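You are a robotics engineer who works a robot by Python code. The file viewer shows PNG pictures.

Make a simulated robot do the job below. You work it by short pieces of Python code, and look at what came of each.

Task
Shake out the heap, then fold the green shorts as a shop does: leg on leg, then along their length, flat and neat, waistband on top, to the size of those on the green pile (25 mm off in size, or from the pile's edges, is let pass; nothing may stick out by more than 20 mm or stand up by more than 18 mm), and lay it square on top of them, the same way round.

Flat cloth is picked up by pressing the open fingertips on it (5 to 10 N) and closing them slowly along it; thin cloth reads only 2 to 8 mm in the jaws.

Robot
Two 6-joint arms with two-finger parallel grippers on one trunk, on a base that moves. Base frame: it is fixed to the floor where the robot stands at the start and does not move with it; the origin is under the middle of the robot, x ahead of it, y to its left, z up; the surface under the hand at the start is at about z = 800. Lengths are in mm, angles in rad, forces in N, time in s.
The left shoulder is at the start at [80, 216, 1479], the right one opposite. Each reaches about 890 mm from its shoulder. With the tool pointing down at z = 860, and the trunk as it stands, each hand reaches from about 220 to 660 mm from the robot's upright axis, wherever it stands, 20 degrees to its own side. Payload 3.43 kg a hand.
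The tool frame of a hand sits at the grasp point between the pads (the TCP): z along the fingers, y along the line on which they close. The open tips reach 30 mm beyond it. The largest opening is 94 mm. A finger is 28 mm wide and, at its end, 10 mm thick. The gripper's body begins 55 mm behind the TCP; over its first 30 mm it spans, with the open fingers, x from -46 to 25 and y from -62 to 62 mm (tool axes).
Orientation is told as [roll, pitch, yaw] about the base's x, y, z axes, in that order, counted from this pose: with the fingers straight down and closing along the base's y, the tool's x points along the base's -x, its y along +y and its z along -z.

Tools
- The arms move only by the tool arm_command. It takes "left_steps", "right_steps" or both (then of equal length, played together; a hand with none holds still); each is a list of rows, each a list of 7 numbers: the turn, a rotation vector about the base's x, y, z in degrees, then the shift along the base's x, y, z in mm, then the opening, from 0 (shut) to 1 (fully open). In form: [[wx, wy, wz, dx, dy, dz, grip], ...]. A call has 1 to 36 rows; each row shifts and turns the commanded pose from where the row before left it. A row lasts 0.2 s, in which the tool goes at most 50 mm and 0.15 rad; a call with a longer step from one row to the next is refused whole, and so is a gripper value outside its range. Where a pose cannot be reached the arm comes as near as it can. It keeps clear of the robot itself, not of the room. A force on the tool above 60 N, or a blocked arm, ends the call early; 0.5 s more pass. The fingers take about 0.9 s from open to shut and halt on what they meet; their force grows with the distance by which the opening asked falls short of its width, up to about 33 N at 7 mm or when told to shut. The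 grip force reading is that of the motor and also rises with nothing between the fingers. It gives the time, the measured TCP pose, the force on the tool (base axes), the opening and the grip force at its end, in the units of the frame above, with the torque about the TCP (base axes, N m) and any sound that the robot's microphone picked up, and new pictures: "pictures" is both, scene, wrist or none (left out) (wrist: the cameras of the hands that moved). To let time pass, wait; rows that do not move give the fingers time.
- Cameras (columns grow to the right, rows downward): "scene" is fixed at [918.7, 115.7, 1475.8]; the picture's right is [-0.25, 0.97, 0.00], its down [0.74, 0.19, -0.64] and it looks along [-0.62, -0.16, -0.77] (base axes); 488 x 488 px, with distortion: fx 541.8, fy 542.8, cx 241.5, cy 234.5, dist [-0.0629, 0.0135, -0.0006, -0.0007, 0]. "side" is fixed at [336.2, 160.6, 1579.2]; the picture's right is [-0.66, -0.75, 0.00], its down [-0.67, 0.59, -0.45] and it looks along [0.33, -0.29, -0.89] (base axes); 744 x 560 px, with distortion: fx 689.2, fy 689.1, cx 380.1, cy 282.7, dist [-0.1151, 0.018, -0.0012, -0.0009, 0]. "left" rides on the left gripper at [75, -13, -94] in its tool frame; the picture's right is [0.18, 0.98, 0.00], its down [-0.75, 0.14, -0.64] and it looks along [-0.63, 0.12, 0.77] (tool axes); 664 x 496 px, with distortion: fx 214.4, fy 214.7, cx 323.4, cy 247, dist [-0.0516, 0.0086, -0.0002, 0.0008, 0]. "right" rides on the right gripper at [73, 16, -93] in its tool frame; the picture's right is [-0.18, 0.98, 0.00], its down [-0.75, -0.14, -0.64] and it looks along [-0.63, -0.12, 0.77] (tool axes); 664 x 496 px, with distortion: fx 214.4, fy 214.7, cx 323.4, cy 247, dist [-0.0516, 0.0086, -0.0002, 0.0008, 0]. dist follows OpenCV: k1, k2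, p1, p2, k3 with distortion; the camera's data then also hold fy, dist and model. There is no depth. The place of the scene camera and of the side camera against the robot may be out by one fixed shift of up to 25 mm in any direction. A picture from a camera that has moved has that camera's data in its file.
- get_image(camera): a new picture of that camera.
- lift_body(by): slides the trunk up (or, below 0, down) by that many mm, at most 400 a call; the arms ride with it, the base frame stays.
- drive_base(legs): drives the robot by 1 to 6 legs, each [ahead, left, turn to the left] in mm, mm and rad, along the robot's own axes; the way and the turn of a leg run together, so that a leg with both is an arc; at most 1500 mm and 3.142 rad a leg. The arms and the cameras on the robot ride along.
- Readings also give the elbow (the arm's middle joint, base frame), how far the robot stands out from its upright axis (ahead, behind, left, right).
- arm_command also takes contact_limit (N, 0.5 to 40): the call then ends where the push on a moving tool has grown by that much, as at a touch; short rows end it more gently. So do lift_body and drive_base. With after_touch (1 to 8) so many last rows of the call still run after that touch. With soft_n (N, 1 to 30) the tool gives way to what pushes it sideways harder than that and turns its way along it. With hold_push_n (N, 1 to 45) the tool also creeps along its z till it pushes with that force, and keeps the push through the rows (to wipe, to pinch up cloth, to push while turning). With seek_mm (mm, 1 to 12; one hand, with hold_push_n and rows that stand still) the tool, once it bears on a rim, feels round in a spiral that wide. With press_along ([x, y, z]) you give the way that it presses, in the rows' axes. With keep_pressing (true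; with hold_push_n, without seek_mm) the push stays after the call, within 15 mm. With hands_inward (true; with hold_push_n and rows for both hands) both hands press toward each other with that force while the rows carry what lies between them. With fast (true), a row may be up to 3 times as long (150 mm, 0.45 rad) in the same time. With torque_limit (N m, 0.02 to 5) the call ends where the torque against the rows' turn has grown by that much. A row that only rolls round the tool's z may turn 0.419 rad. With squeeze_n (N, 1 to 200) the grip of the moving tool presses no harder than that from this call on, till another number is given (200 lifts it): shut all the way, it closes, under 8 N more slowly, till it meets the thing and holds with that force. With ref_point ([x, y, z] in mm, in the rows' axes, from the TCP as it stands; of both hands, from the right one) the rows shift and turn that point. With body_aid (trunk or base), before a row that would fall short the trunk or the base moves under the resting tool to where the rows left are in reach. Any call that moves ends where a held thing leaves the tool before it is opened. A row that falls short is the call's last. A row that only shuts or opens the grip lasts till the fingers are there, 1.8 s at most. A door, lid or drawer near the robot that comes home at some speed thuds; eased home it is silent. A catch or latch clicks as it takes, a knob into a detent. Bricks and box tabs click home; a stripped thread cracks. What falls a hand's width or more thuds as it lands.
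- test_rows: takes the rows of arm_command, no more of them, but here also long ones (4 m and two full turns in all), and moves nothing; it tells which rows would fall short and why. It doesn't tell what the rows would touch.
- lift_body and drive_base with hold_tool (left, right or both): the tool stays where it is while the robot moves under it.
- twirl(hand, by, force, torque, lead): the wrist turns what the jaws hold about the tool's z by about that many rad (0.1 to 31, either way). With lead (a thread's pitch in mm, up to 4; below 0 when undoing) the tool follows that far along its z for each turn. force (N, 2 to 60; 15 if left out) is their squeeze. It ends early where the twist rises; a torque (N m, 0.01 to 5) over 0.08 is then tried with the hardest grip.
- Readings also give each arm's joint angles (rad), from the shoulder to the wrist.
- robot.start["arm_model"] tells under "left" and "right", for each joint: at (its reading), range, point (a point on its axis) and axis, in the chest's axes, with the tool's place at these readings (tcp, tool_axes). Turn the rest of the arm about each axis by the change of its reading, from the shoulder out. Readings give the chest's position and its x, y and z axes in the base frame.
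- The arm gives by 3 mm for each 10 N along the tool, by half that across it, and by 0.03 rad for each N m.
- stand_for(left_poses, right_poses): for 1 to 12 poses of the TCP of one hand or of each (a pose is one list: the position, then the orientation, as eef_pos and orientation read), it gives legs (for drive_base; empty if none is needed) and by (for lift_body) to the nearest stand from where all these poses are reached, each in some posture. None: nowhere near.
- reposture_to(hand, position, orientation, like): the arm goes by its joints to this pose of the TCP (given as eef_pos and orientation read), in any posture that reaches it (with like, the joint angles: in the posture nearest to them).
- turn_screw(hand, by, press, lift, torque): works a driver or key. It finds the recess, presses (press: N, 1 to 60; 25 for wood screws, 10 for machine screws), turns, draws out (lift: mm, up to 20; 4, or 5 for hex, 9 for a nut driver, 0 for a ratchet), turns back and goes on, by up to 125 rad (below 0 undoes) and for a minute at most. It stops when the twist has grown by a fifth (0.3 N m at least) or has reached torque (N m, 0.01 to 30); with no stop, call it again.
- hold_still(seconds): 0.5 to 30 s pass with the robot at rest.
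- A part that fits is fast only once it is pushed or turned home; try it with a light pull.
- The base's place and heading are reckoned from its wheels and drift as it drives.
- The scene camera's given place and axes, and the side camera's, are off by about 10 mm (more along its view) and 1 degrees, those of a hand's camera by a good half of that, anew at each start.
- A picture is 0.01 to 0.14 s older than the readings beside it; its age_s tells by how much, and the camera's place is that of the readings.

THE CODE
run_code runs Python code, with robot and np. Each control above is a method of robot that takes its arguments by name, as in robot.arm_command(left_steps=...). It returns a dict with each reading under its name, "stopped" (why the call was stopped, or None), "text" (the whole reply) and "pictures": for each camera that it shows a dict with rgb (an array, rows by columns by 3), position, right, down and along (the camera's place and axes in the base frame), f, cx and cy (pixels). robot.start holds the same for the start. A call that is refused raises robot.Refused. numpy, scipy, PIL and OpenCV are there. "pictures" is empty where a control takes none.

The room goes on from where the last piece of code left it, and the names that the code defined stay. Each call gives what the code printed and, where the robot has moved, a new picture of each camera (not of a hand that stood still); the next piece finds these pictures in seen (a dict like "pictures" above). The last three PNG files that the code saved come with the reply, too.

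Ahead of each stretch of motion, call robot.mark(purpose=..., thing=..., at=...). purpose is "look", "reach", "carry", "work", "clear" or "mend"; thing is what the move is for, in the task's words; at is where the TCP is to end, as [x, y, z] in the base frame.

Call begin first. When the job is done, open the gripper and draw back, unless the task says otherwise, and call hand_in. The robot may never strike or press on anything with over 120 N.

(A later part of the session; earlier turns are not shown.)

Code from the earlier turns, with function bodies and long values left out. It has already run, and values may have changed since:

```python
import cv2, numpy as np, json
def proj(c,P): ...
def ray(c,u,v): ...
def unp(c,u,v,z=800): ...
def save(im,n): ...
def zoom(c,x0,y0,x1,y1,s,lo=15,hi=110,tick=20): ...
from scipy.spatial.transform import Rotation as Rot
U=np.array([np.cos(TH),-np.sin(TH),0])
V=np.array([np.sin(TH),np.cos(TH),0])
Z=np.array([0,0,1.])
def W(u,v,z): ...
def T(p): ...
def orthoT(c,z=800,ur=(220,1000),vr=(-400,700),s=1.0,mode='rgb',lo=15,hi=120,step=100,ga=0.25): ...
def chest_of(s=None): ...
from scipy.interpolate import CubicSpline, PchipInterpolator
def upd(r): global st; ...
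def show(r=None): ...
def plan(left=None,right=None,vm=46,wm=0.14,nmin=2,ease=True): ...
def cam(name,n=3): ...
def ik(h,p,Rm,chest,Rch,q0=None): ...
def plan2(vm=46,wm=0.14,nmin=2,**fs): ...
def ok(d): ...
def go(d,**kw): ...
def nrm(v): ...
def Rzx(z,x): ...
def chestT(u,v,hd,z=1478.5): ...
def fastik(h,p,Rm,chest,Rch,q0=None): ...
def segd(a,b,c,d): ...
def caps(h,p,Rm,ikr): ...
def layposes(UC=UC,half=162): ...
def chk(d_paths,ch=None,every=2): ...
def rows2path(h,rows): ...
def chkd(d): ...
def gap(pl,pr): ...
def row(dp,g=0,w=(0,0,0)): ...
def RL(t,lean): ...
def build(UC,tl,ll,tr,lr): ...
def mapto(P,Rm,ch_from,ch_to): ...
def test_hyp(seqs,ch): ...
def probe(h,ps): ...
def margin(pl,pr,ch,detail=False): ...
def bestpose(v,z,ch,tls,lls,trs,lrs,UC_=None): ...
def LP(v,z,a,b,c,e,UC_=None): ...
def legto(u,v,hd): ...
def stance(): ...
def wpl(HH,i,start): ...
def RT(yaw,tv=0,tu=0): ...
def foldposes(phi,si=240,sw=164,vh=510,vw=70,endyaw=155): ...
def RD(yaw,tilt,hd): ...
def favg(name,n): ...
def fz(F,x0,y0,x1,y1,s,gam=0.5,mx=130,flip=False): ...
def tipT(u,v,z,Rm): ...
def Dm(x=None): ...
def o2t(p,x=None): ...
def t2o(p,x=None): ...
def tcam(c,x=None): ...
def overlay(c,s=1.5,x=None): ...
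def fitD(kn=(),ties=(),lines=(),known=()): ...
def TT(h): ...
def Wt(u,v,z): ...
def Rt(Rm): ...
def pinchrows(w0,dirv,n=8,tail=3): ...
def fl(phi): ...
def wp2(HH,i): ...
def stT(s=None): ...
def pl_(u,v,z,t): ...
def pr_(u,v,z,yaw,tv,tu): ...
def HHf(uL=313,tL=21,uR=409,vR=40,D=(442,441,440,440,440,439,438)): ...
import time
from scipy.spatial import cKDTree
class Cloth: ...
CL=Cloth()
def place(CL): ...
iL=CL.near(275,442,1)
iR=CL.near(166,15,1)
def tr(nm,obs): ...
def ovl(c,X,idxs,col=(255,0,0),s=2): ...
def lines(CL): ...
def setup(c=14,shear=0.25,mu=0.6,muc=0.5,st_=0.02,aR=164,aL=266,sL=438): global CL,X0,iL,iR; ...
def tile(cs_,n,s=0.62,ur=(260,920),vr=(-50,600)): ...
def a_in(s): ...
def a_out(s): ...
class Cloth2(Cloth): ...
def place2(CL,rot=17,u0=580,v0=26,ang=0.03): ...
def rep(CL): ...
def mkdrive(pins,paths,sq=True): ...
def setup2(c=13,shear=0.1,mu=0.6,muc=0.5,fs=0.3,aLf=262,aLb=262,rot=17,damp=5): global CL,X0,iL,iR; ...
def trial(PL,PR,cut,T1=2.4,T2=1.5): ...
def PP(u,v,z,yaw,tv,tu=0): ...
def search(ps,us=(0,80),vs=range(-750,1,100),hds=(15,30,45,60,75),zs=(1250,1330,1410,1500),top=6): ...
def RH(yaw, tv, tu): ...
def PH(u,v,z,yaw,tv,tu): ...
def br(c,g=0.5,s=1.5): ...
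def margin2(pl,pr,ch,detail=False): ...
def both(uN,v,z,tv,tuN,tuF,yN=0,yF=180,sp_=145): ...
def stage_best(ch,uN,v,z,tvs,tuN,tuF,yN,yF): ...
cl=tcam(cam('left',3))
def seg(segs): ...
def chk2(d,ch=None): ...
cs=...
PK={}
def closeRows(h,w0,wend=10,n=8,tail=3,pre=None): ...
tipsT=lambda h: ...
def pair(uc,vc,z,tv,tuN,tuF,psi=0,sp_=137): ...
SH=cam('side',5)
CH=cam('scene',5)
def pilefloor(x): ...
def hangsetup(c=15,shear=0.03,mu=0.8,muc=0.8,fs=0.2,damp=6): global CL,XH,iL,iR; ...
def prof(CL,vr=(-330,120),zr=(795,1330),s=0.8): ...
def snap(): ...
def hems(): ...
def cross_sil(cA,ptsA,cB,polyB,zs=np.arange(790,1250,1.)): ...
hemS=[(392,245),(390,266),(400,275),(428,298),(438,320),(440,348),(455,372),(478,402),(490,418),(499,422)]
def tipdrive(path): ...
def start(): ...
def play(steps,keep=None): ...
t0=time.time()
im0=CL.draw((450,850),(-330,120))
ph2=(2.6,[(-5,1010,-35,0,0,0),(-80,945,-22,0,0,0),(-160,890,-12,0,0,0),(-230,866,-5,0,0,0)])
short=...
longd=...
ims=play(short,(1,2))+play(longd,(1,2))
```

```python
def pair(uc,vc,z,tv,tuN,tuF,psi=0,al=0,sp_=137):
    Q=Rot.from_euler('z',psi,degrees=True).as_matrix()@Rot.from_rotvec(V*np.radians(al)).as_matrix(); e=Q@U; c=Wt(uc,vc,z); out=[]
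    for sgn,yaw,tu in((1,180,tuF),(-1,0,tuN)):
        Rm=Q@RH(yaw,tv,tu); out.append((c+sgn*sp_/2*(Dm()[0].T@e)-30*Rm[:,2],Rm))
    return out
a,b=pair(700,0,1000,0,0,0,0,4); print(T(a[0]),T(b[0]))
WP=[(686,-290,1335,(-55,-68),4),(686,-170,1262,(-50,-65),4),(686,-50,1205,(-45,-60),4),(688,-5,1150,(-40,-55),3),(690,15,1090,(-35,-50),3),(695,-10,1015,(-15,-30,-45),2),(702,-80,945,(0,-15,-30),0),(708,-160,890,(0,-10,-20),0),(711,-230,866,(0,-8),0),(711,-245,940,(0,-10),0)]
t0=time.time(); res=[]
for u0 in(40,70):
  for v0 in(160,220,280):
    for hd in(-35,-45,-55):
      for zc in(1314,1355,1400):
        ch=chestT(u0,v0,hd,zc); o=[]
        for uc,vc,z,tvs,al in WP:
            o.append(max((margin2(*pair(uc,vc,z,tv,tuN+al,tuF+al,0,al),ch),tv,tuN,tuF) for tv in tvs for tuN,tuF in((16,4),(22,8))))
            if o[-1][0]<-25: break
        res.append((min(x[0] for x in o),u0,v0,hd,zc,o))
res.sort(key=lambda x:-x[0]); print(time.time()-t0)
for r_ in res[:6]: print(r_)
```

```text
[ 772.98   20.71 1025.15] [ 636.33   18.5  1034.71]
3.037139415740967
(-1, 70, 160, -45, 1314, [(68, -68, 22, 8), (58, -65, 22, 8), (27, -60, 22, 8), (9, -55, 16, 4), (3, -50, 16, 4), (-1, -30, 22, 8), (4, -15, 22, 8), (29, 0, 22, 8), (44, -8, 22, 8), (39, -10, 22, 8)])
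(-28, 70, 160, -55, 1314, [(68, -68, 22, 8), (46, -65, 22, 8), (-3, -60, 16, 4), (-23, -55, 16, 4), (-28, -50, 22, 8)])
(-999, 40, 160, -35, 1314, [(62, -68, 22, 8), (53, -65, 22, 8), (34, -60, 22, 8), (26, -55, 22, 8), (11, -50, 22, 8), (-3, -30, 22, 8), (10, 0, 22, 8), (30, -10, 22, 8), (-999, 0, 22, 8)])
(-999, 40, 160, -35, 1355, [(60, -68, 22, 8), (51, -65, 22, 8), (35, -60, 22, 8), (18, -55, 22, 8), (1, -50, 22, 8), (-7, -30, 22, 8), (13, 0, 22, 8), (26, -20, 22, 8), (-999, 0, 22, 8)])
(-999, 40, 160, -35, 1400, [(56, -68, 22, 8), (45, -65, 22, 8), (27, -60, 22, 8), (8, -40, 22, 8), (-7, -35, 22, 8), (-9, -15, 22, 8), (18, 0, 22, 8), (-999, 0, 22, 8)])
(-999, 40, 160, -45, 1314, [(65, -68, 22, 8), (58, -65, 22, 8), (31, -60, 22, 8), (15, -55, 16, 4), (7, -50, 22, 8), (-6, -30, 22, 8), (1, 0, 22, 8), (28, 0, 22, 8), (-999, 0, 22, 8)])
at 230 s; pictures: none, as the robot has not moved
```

```python
WP2=[(690,15,1090,(-35,-45,-55),3),(695,-10,1015,(-20,-30,-40),2),(702,-80,945,(0,-10,-20),0),(711,-230,866,(0,-8),0),(711,-245,940,(0,-10),0)]
t0=time.time(); res=[]
for u0 in(30,55,80):
  for v0 in(80,120,160,200):
    for hd in(-32,-38,-44,-50):
      for zc in(1230,1270,1314,1360):
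        ch=chestT(u0,v0,hd,zc); o=[]
        for uc,vc,z,tvs,al in WP2:
            o.append(max((margin2(*pair(uc,vc,z,tv,tuN+al,tuF+al,0,al),ch),tv,tuN,tuF) for tv in tvs for tuN,tuF in((18,6),(24,9),(28,12))))
            if o[-1][0]<-3: break
        res.append((min(x[0] for x in o),u0,v0,hd,zc,o))
res.sort(key=lambda x:-x[0]); print(time.time()-t0)
for r_ in res[:10]: print(r_)
r_=res[0]; ch=chestT(*r_[1:5])
for (uc,vc,z,tvs,al),(m,tv,tuN,tuF) in zip(WP2,r_[5]): print(margin2(*pair(uc,vc,z,tv,tuN+al,tuF+al,0,al),ch,True))
```

```text
6.258455038070679
(17, 80, 200, -44, 1270, [(17, -55, 18, 6), (22, -40, 28, 12), (21, -20, 28, 12), (42, -8, 28, 12), (52, -10, 28, 12)])
(15, 80, 160, -38, 1270, [(16, -55, 24, 9), (16, -40, 28, 12), (15, -20, 28, 12), (52, -8, 28, 12), (47, -10, 28, 12)])
(12, 55, 160, -38, 1230, [(22, -55, 28, 12), (12, -40, 28, 12), (12, -20, 28, 12), (24, -8, 28, 12), (46, -10, 28, 12)])
(11, 30, 200, -50, 1230, [(14, -55, 18, 6), (12, -40, 28, 12), (11, -20, 28, 12), (18, -8, 28, 12), (45, -10, 28, 12)])
(8, 80, 120, -32, 1270, [(15, -55, 28, 12), (10, -40, 28, 12), (8, -20, 28, 12), (47, -8, 28, 12), (42, -10, 28, 12)])
(6, 30, 160, -44, 1230, [(13, -55, 24, 9), (11, -40, 28, 12), (6, -20, 28, 12), (44, -8, 28, 12), (40, -10, 28, 12)])
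(6, 55, 120, -32, 1230, [(20, -55, 28, 12), (11, -40, 28, 12), (6, -20, 28, 12), (44, -8, 28, 12), (40, -10, 28, 12)])
(6, 55, 160, -44, 1270, [(6, -55, 18, 6), (10, -40, 28, 12), (8, -20, 28, 12), (46, -8, 28, 12), (42, -10, 28, 12)])
(6, 55, 200, -50, 1270, [(6, -55, 18, 6), (15, -40, 28, 12), (14, -20, 28, 12), (51, -8, 28, 12), (47, -10, 28, 12)])
(6, 80, 200, -44, 1230, [(18, -55, 28, 12), (6, -40, 28, 12), (10, -20, 28, 12), (52, -8, 28, 12), (49, -10, 28, 12)])
(17, {'leftj5': 21, 'rightj5': 27, 'rightcol0': 26, 'arms': 17})
(22, {'leftj5': 22, 'rightcol0': 23, 'arms': 22})
(21, {'leftj5': 28, 'arms': 21})
(42, {'leftelb': 42, 'arms': 58})
(52, {'leftelb': 78, 'arms': 52})
at 230 s; pictures: none, as the robot has not moved
```

```python
c0=np.array([-119.7+1.3,246.1-12.7])
for z in(250,350,450):
    print(z,[ (T(unp(cl,*p,z))[:2]-c0).round() for p in[(175,179),(153,251)]])
def plane(c,p,q): n=np.cross(ray(c,*p),ray(c,*q)); return n/np.linalg.norm(n),c['position']
save(np.hstack([zoom(cl,0,60,240,420,2.4,10,200),zoom(cs,300,0,488,290,2.98,10,200)[:864]]),'a.png')
```

```text
250 [array([234.,  54.]), array([ 106., -210.])]
350 [array([259., 100.]), array([ 149., -125.])]
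450 [array([283., 145.]), array([193., -41.])]
at 230 s; pictures: a.png
```

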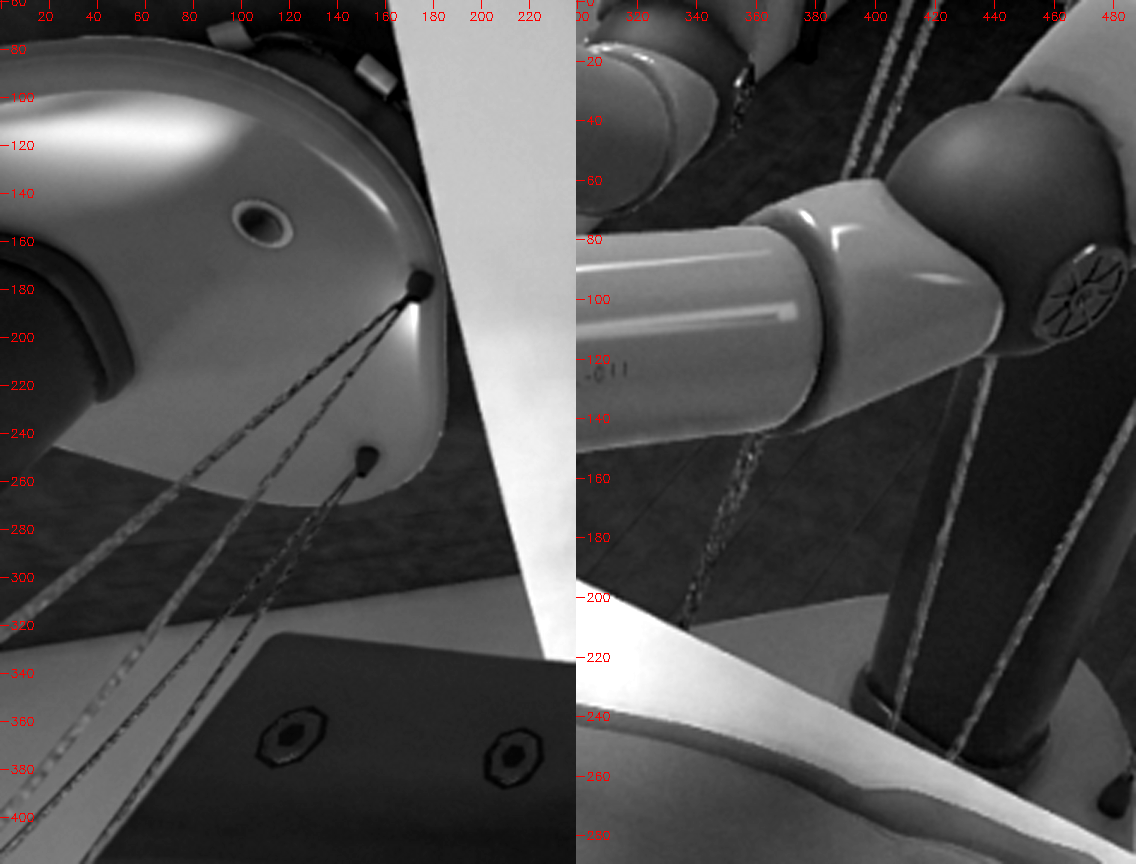

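```python
from scipy.optimize import minimize
def optlean(ch,uc,vc,z,al,tv0,want=14,tu0=(16,4)):
    def f(x):
        m=margin2(*pair(uc,vc,z,x[0],x[1]+al,x[2]+al,0,al),ch)
        return max(want-max(m,-200),0)*1.0+0.0015*(x[0]-tv0)**2+0.004*((x[1]-tu0[0])**2+(x[2]-tu0[1])**2)
    best=min((minimize(f,[t,22,8],method='Nelder-Mead',options=dict(xatol=0.3,fatol=0.02,initial_simplex=np.array([t,22,8])+np.vstack([np.zeros(3),np.diag([-8,4,4])]))) for t in(tv0,tv0-25)),key=lambda s:s.fun)
    x=best.x; return x.round(1),margin2(*pair(uc,vc,z,x[0],x[1]+al,x[2]+al,0,al),ch,True)
chQ=chestT(55,165,-40,1245)
for uc,vc,z,al,tv0 in[(686,-290,1335,4,-45),(686,-170,1262,4,-45),(686,-50,1205,4,-40),(688,-5,1150,3,-35),(690,15,1090,3,-25),(695,-10,1015,2,-10),(702,-80,945,0,0),(708,-160,890,0,5),(711,-230,866,0,8),(711,-245,940,0,0)]:
    print(uc,vc,z,*optlean(chQ,uc,vc,z,al,tv0))
```

```text
686 -290 1335 [-45.   16.    3.9] (14, {'rightj5': 14})
686 -170 1262 [-52.7  17.6   4. ] (14, {'leftj5': 20, 'rightj5': 14})
686 -50 1205 [-57.8  16.5   5.9] (14, {'leftj5': 14, 'rightj5': 14})
688 -5 1150 [-57.   16.4   6.9] (14, {'leftj5': 14, 'rightj5': 15, 'arms': 31})
690 15 1090 [-52.7  15.9   8.8] (14, {'leftj5': 14, 'rightj5': 17, 'arms': 15})
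695 -10 1015 [-43.   21.    6.5] (14, {'leftj5': 14, 'rightj5': 36, 'arms': 14})
702 -80 945 [-21.2  22.1   4.7] (14, {'leftj5': 14, 'arms': 14})
708 -160 890 [ 4.7 15.9  4.2] (17, {'leftelb': 17, 'arms': 29})
711 -230 866 [-8.8 15.9 10.4] (15, {'leftelb': 15, 'arms': 17})
711 -245 940 [-10.5  15.7   8. ] (16, {'leftelb': 16, 'arms': 21})
at 230 s; pictures: none, as the robot has not moved
```

```python
cur=chest_of()
A_=pair(686,-290,1335,-52,20,9,0,4); AC=[mapto(p,Rm,chQ,cur) for p,Rm in A_]
print([T(p).round() for p,_ in AC],margin2(*AC,cur,True))
d=plan(left=[(1,*AC[0])],right=[(1,*AC[1])],vm=30,wm=0.1)
e=(AC[0][0]+30*AC[0][1][:,2])-(AC[1][0]+30*AC[1][1][:,2]); nrm=np.cross(Z,e); nrm/=np.linalg.norm(nrm)
sh=[-24,44,-44,44,-44,44,-20,0]
for h in d: d[h]+=[row(nrm*x,0) for x in sh]
chk2(d)
robot.mark(purpose='work',thing='green shorts: shake out',at=[float(x) for x in AC[1][0]])
r=go(d)
```

```text
[array([ 707.,   73., 1418.]), array([ 571.,   31., 1427.])] (25, {'rightj5': 25, 'arms': 52})
worst (12, 0, {'rightj5': 12, 'arms': 35})
16 rows: every row is in reach
left W [ 686.7 -185.4 1417.1] T [ 707.7   71.8 1417.1] o [ 0.91  0.02 -3.09] F [-1.1, 2.6, 0.0] w 10.8 gf 30.2 q [ 0.04  1.51  0.    0.91  0.58 -1.66 -2.08]
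right W [ 544.9 -175.1 1426.2] T [ 571.5   30.8 1426.2] o [-0.93 -0.14  0.2 ] F [4.6, -4.9, 0.0] w 7.4 gf 23.1 q [-0.62  1.46  0.    1.08 -0.84 -1.85 -0.84]
base [27.2, 291.6, -0.797] chest [25.0, 290.0, 1314.4] t 233.8
at 234 s; pictures: scene, right, left, side
```

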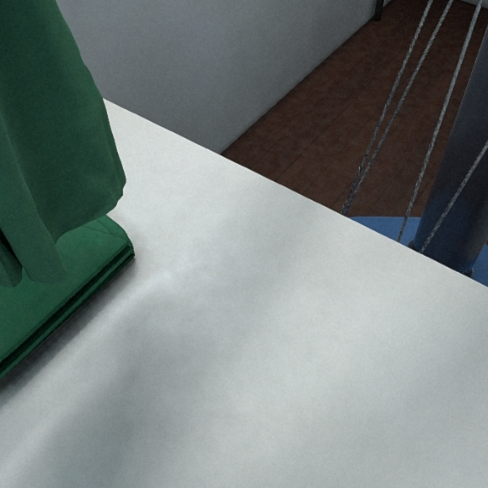

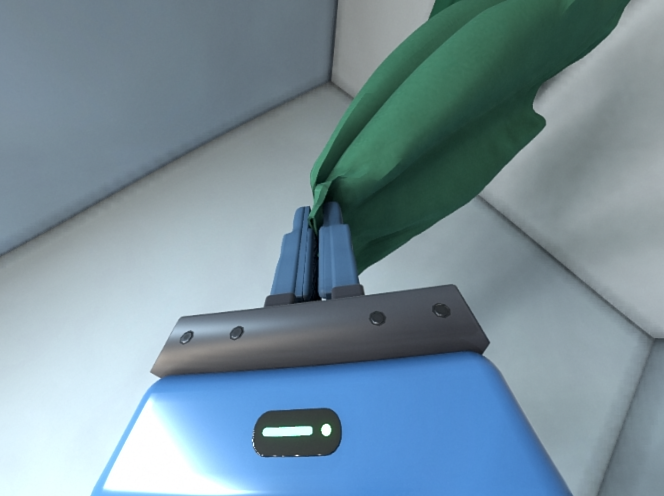

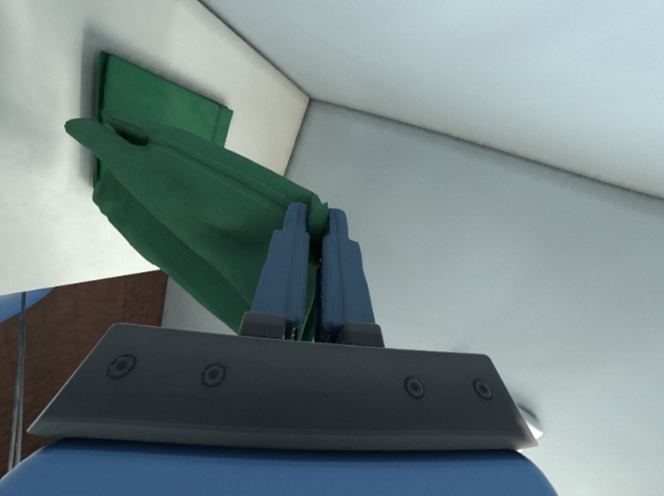

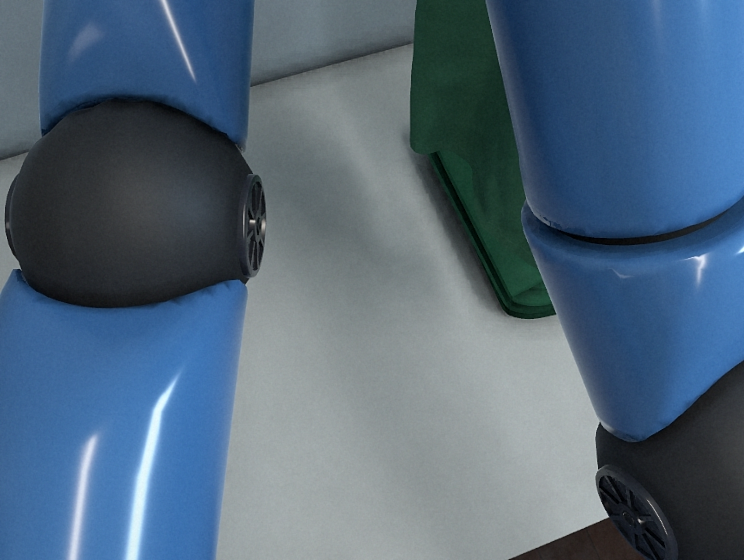

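```python
r=upd(robot.hold_still(seconds=1.0)); show(r)
SH=cam('side',4); CH=cam('scene',4); LH=tcam(cam('left',4)); RH_=tcam(cam('right',4))
save(np.hstack([zoom(RH_,280,0,664,300,2.4,10,130),zoom(LH,40,40,400,340,2.4,10,110)]),'a.png'); save(zoom(CH,0,0,200,340,3,10,110),'b.png')
```

```text
left W [ 687.  -185.  1417.5] T [ 707.8   72.3 1417.5] o [ 0.91  0.02 -3.09] F [-1.4, 3.2, 0.1] w 10.8 gf 29.9 q [ 0.04  1.52  0.    0.9   0.57 -1.65 -2.08]
right W [ 545.  -174.4 1426.4] T [ 571.4   31.5 1426.4] o [-0.93 -0.14  0.2 ] F [5.7, -5.4, 0.1] w 7.8 gf 23.3 q [-0.62  1.46  0.    1.08 -0.84 -1.85 -0.84]
base [27.2, 291.6, -0.797] chest [25.1, 290.5, 1314.4] t 237.2
at 237 s; pictures: scene, side, a.png, b.png
```

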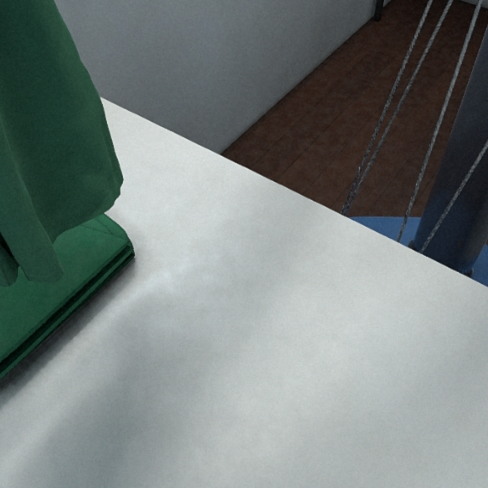

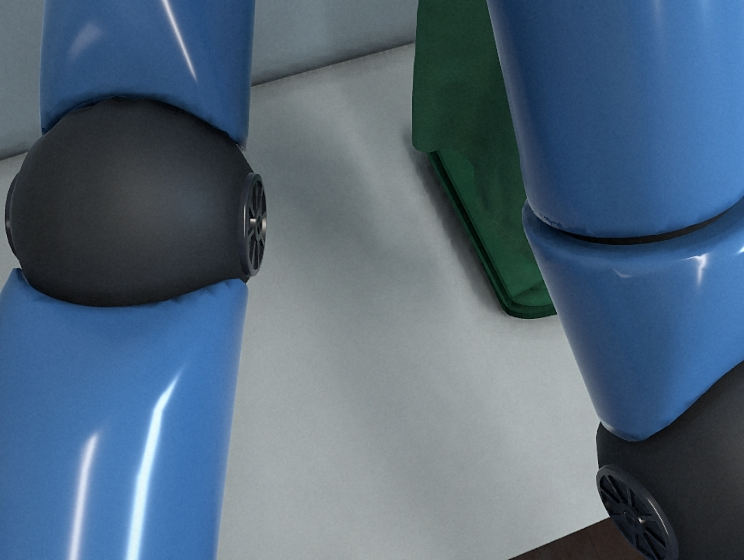

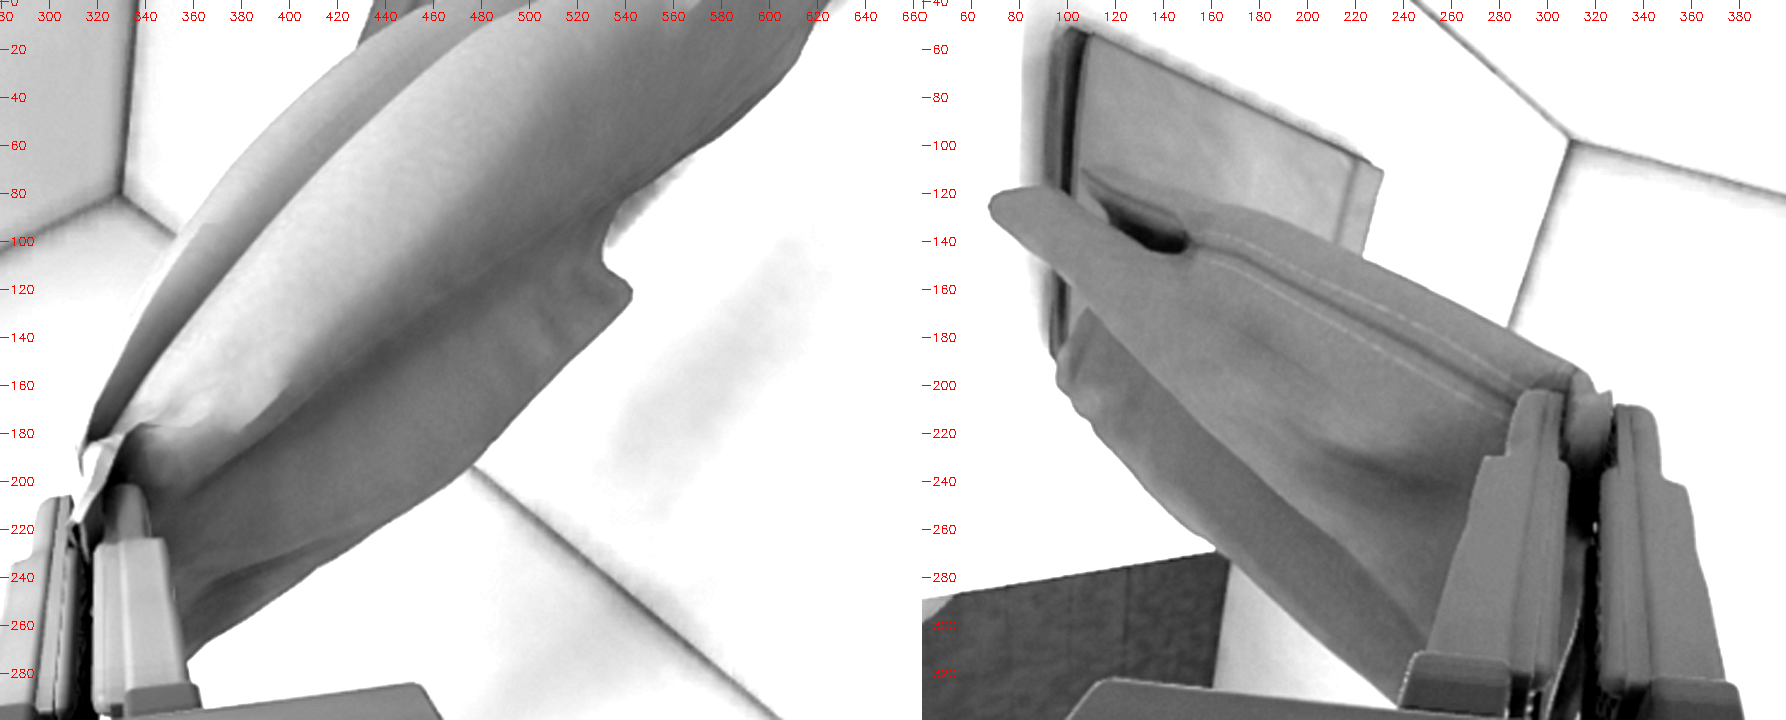

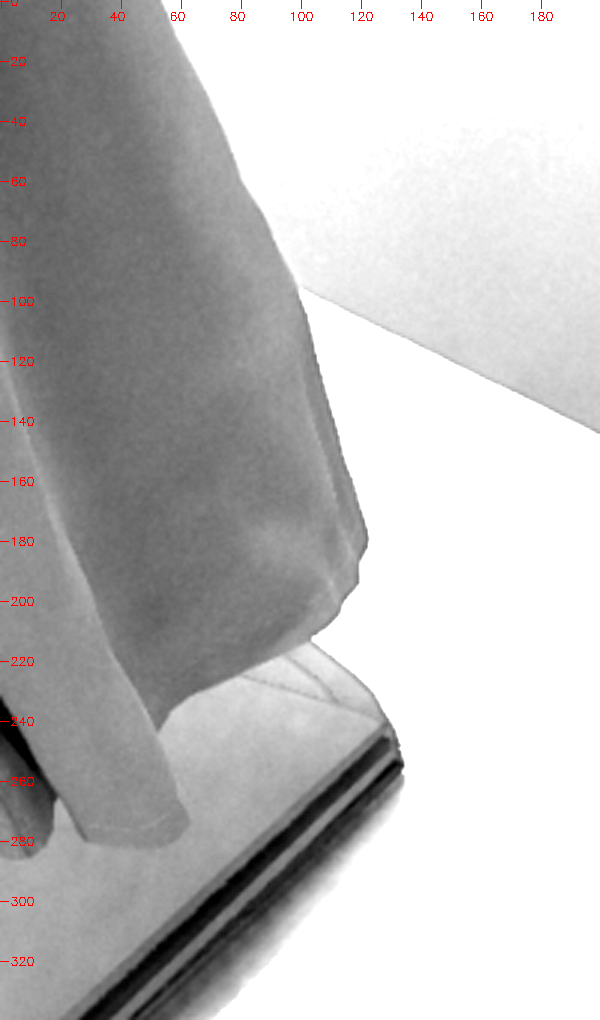

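```python
leg=legto(55,165,-40); print(leg)
robot.mark(purpose='carry',thing='green shorts onto the green pile',at=[float(x) for x in A_[1][0]])
r=upd(robot.drive_base(legs=[leg])); print(r['stopped'],stance())
if not r['stopped']:
    r=upd(robot.lift_body(by=-66)); show(r); print(r['stopped'],stance())
```

```text
[176.54875443422029, -24.569113085747738, -0.27170908483500633]
None (array([  54.9,  165.4, 1314.4]), np.float64(-39.77))
left W [ 621.9 -497.  1351.5] T [ 758.3 -242.4 1351.5] o [0.91 0.02 2.92] F [0.6, 1.7, -0.2] w 10.8 gf 30.3 q [ 0.04  1.51  0.    0.91  0.58 -1.66 -2.08]
right W [ 487.7 -449.2 1359.8] T [ 615.9 -245.7 1359.8] o [-0.92 -0.14 -0.07] F [4.5, -5.5, 2.4] w 7.4 gf 22.9 q [-0.62  1.46  0.    1.08 -0.83 -1.86 -0.84]
base [107.2, 134.2, -1.062] chest [109.6, 136.1, 1247.8] t 242.2
None (array([  53.8,  166.2, 1247.8]), np.float64(-39.76))
at 243 s; pictures: scene, right, left, side
```

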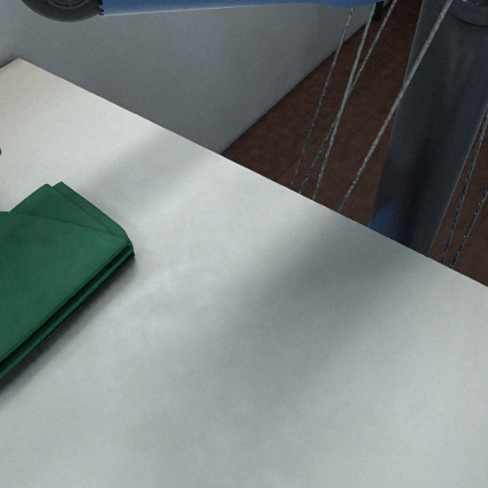

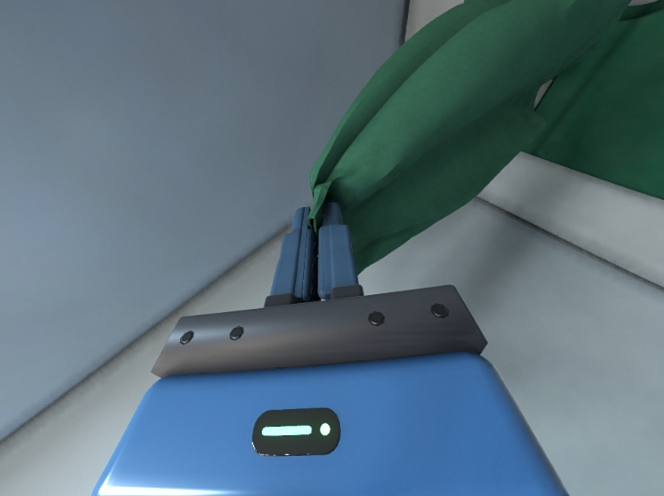

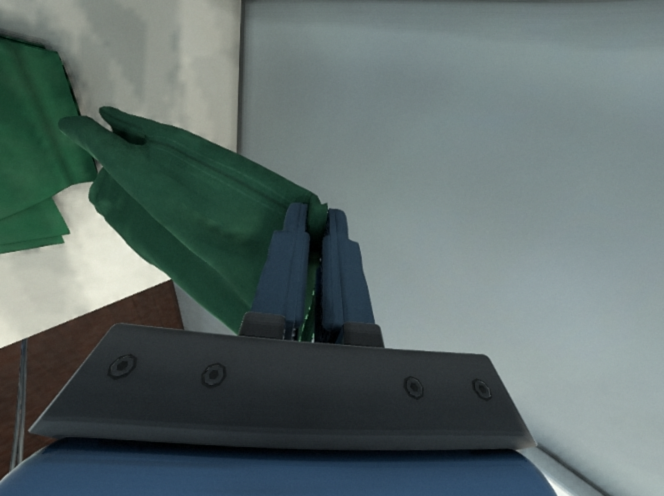

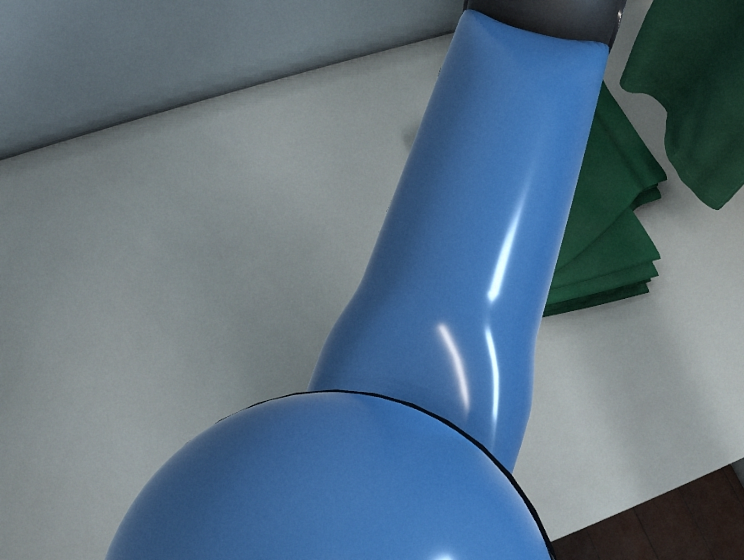

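```python
L0=cam('left',5); R0_=cam('right',5); SH=cam('side',4)
save(np.hstack([zoom(L0,0,20,240,300,3.4,10,130),zoom(R0_,440,0,664,280,3.4,10,130)]),'a.png')
for k,P in PK.items(): print(k,proj(tcam(R0_),W(*P)).round(1),proj(tcam(L0),W(*P)).round(1))
```

```text
nl [25869.5 -9617.2] [-221.4  272.5]
hem1 [1497.7 -699.7] [ 66.9 241.4]
hem2 [1047.3 -340.1] [ 72.3 232.4]
wn [596.1  20.1] [ 98.4 181.6]
wf [511.5 144.1] [62.6 58.4]
low [ 1912.6 -1010.4] [ 57.9 240.1]
at 249 s; pictures: a.png
```

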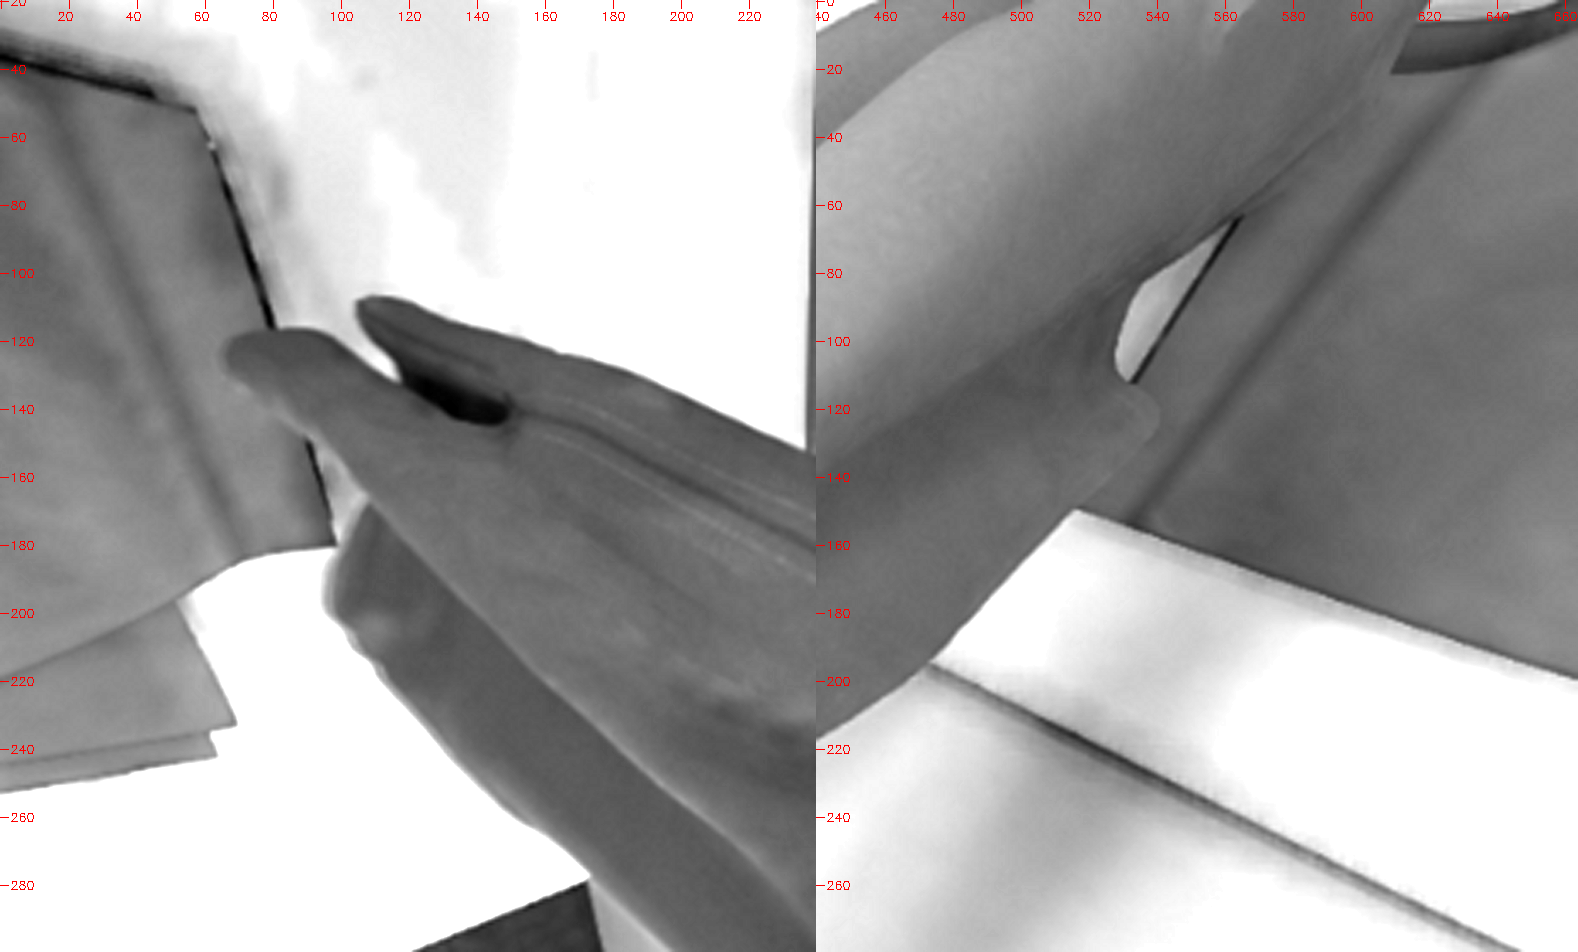

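```python
fitD(known=[(L0,(57.5,52),W(*PK['wf'])),(L0,(98.5,180),W(*PK['wn'])),(L0,(69,232.5),W(*PK['hem2'])),(L0,(63.5,242),W(*PK['hem1']))],
     lines=[(R0_,(522,151.5),(660,199),0,795,840),(R0_,(478,197),(640,275),0,973.5,800),(L0,(10,343),(168,281),0,260,800),(R0_,(535,109),(562,66),1,-272,837)])
LH=tcam(L0); RH_=tcam(R0_); print(tipsT('left'),tipsT('right'))
tr('inner bulge',[(LH,66,125),(RH_,540,123),(SH,621,84)]); tr('outer corner',[(LH,100,205),(SH,718,210)])
print('crotch',T(unp(LH,150,140,1100)).round(),'inner -v leg',T(unp(LH,106,110,897)).round())
```

```text
drift T [ -3.  -19.8   0. ] deg -1.06 res [-0.4  0.3  1.1 -1.8 -0.3  0.4 -1.   0.5 -1.3  0.3  0.1 -0.  -0.1 -0.2  0.2  0.1 -0.1 -0.1 -0.2 -0.1 -0.1  0.  -0.   0.  -0.8 -0.8 -0.8 -0.8 -0.7]
[]
[ 750.5 -289.4 1333. ] [ 613.7 -288.8 1341.8]
inner bulge [ 715. -247.  905.] [1.  4.7 5.6]
outer corner [ 546. -279.  851.] [22.2 22.2]
crotch [ 742. -287. 1100.] inner -v leg [ 738. -299.  897.]
at 249 s; pictures: none, as the robot has not moved
```

```python
al=-3
H=pair(680,-292,1322,-52,17+al,5+al,0,al,sp_=139); print(margin2(*H,chest_of(),True))
d=plan(left=[(1,*H[0])],right=[(1,*H[1])],vm=10,wm=0.05); r=go(d)
time.sleep(2.5)
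LH=tcam(cam('left',4)); RH_=tcam(cam('right',4)); SH=cam('side',4)
save(np.hstack([zoom(RH_,280,0,664,300,2.4,10,130),zoom(LH,0,40,360,340,2.4,10,110)]),'a.png')
```

```text
(27, {'rightj5': 27, 'arms': 47})
4 rows: every row is in reach
left W [ 622.  -499.8 1343.6] T [ 759.4 -245.  1343.6] o [0.92 0.07 2.82] F [-1.1, 2.5, 0.1] w 10.8 gf 30.0 q [ 0.05  1.51  0.    0.87  0.63 -1.64 -2.2 ]
right W [ 486.1 -451.2 1336.4] T [ 615.1 -248.1 1336.4] o [-0.94 -0.2  -0.15] F [4.8, -5.8, 1.4] w 7.4 gf 22.7 q [-0.62  1.39  0.    1.12 -0.87 -1.84 -0.74]
base [107.2, 134.1, -1.062] chest [110.2, 135.7, 1248.3] t 249.8
at 251 s; pictures: scene, right, left, side, a.png
```

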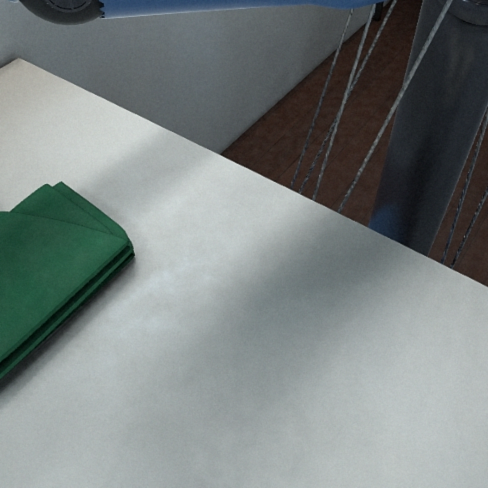

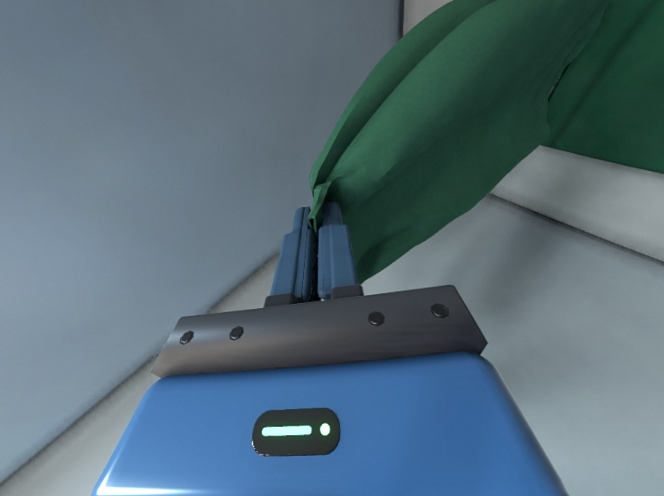

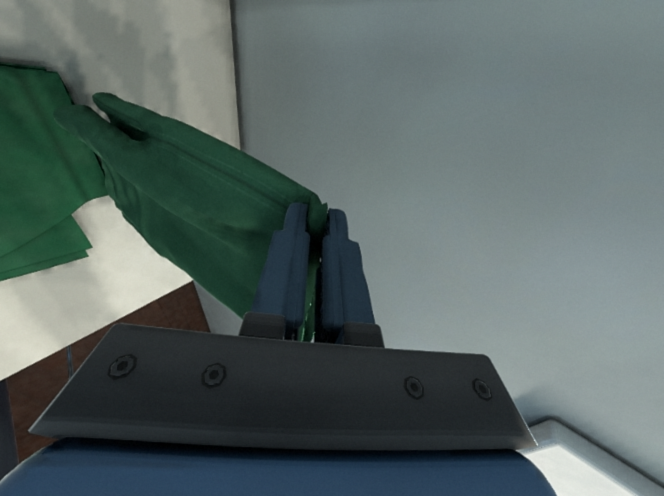

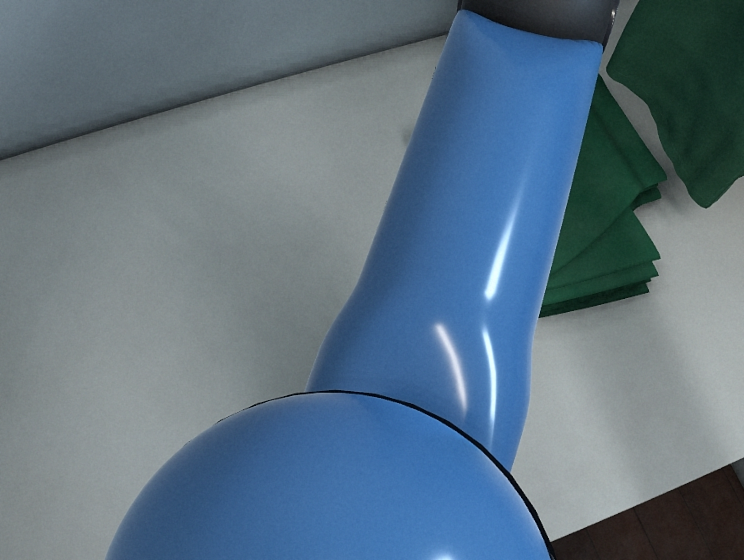

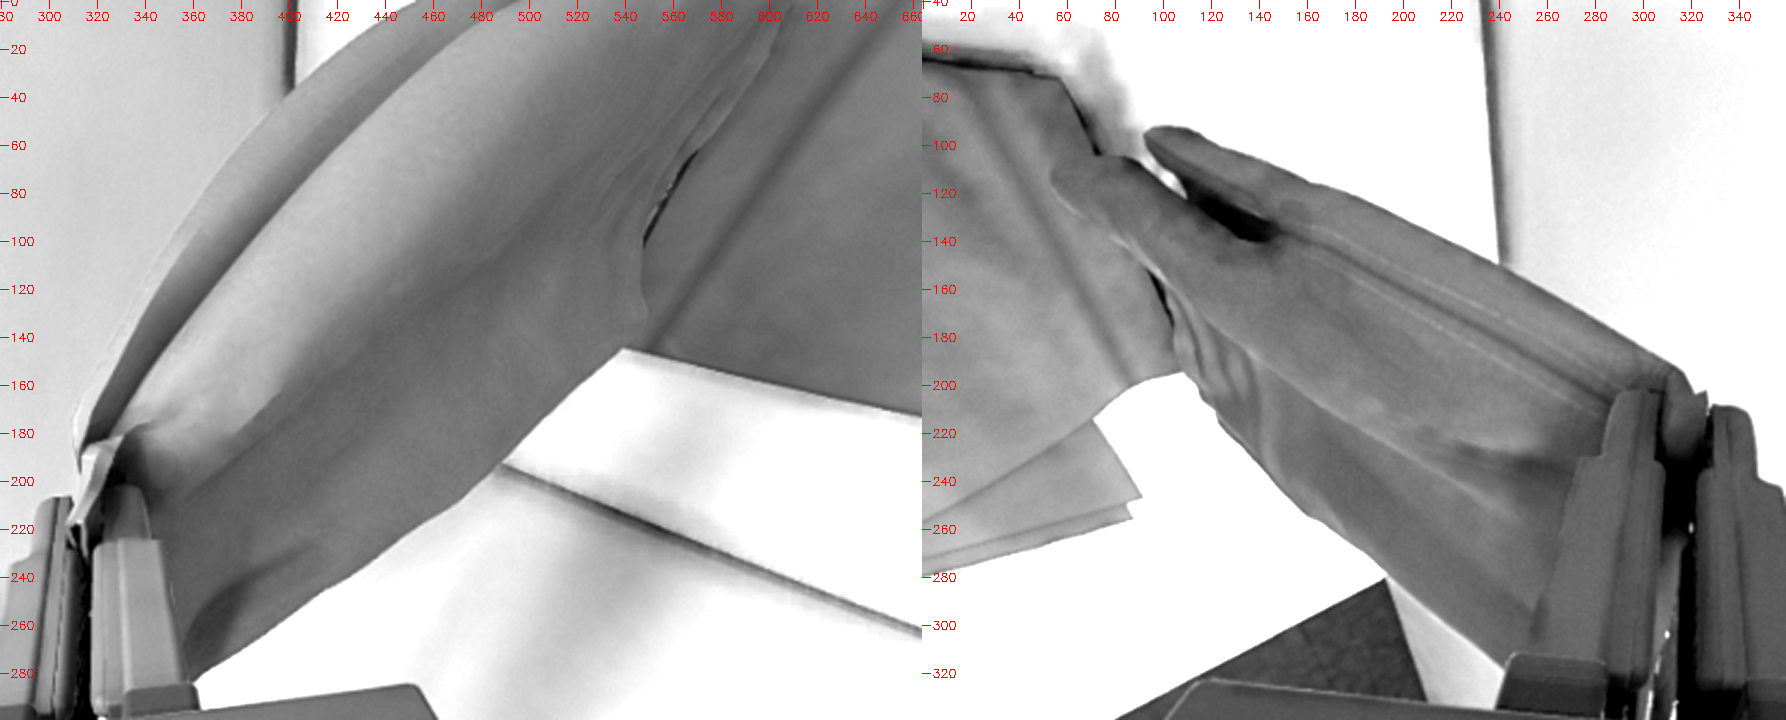

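```python
HH=[pair(681,-240,1288,-53,17+al,5+al,0,al,139),pair(682,-165,1245,-56,17+al,5+al,0,al,139),pair(684,-85,1212,-58,17+al,6+al,0,al,139)]
d=plan(left=wp2(HH,0),right=wp2(HH,1),vm=24,wm=0.08); chk2(d)
robot.mark(purpose='carry',thing='green shorts: lay the legs on the green pile',at=[float(x) for x in HH[-1][1][0]])
r=go(d); time.sleep(1)
LH=tcam(cam('left',4)); RH_=tcam(cam('right',4)); SH=cam('side',4); CH=cam('scene',4)
save(np.hstack([zoom(RH_,280,0,664,300,2.4,10,130),zoom(LH,0,0,360,300,2.4,10,110)]),'a.png')
save(np.hstack([orthoT(c,845,(440,880),(-340,60),1.4,'enh',10,120) for c in(LH,SH,CH)]),'b.png')
```

```text
worst (17, 15, {'leftj5': 21, 'rightj5': 17, 'arms': 42})
16 rows: right hand would fall short: row 14, 15, 16 (row 14: the arm would meet the robot's body; short by 14.0 mm and 0.0 rad; no clear posture reaches the last pose from here; it does with the base 0.0 mm ahead and 100.0 to the left and the trunk moved by -150.0; with body_aid the robot looks for a place from which the rows are in reach)
NOT RUN
at 251 s; pictures: scene, side, a.png, b.png
```

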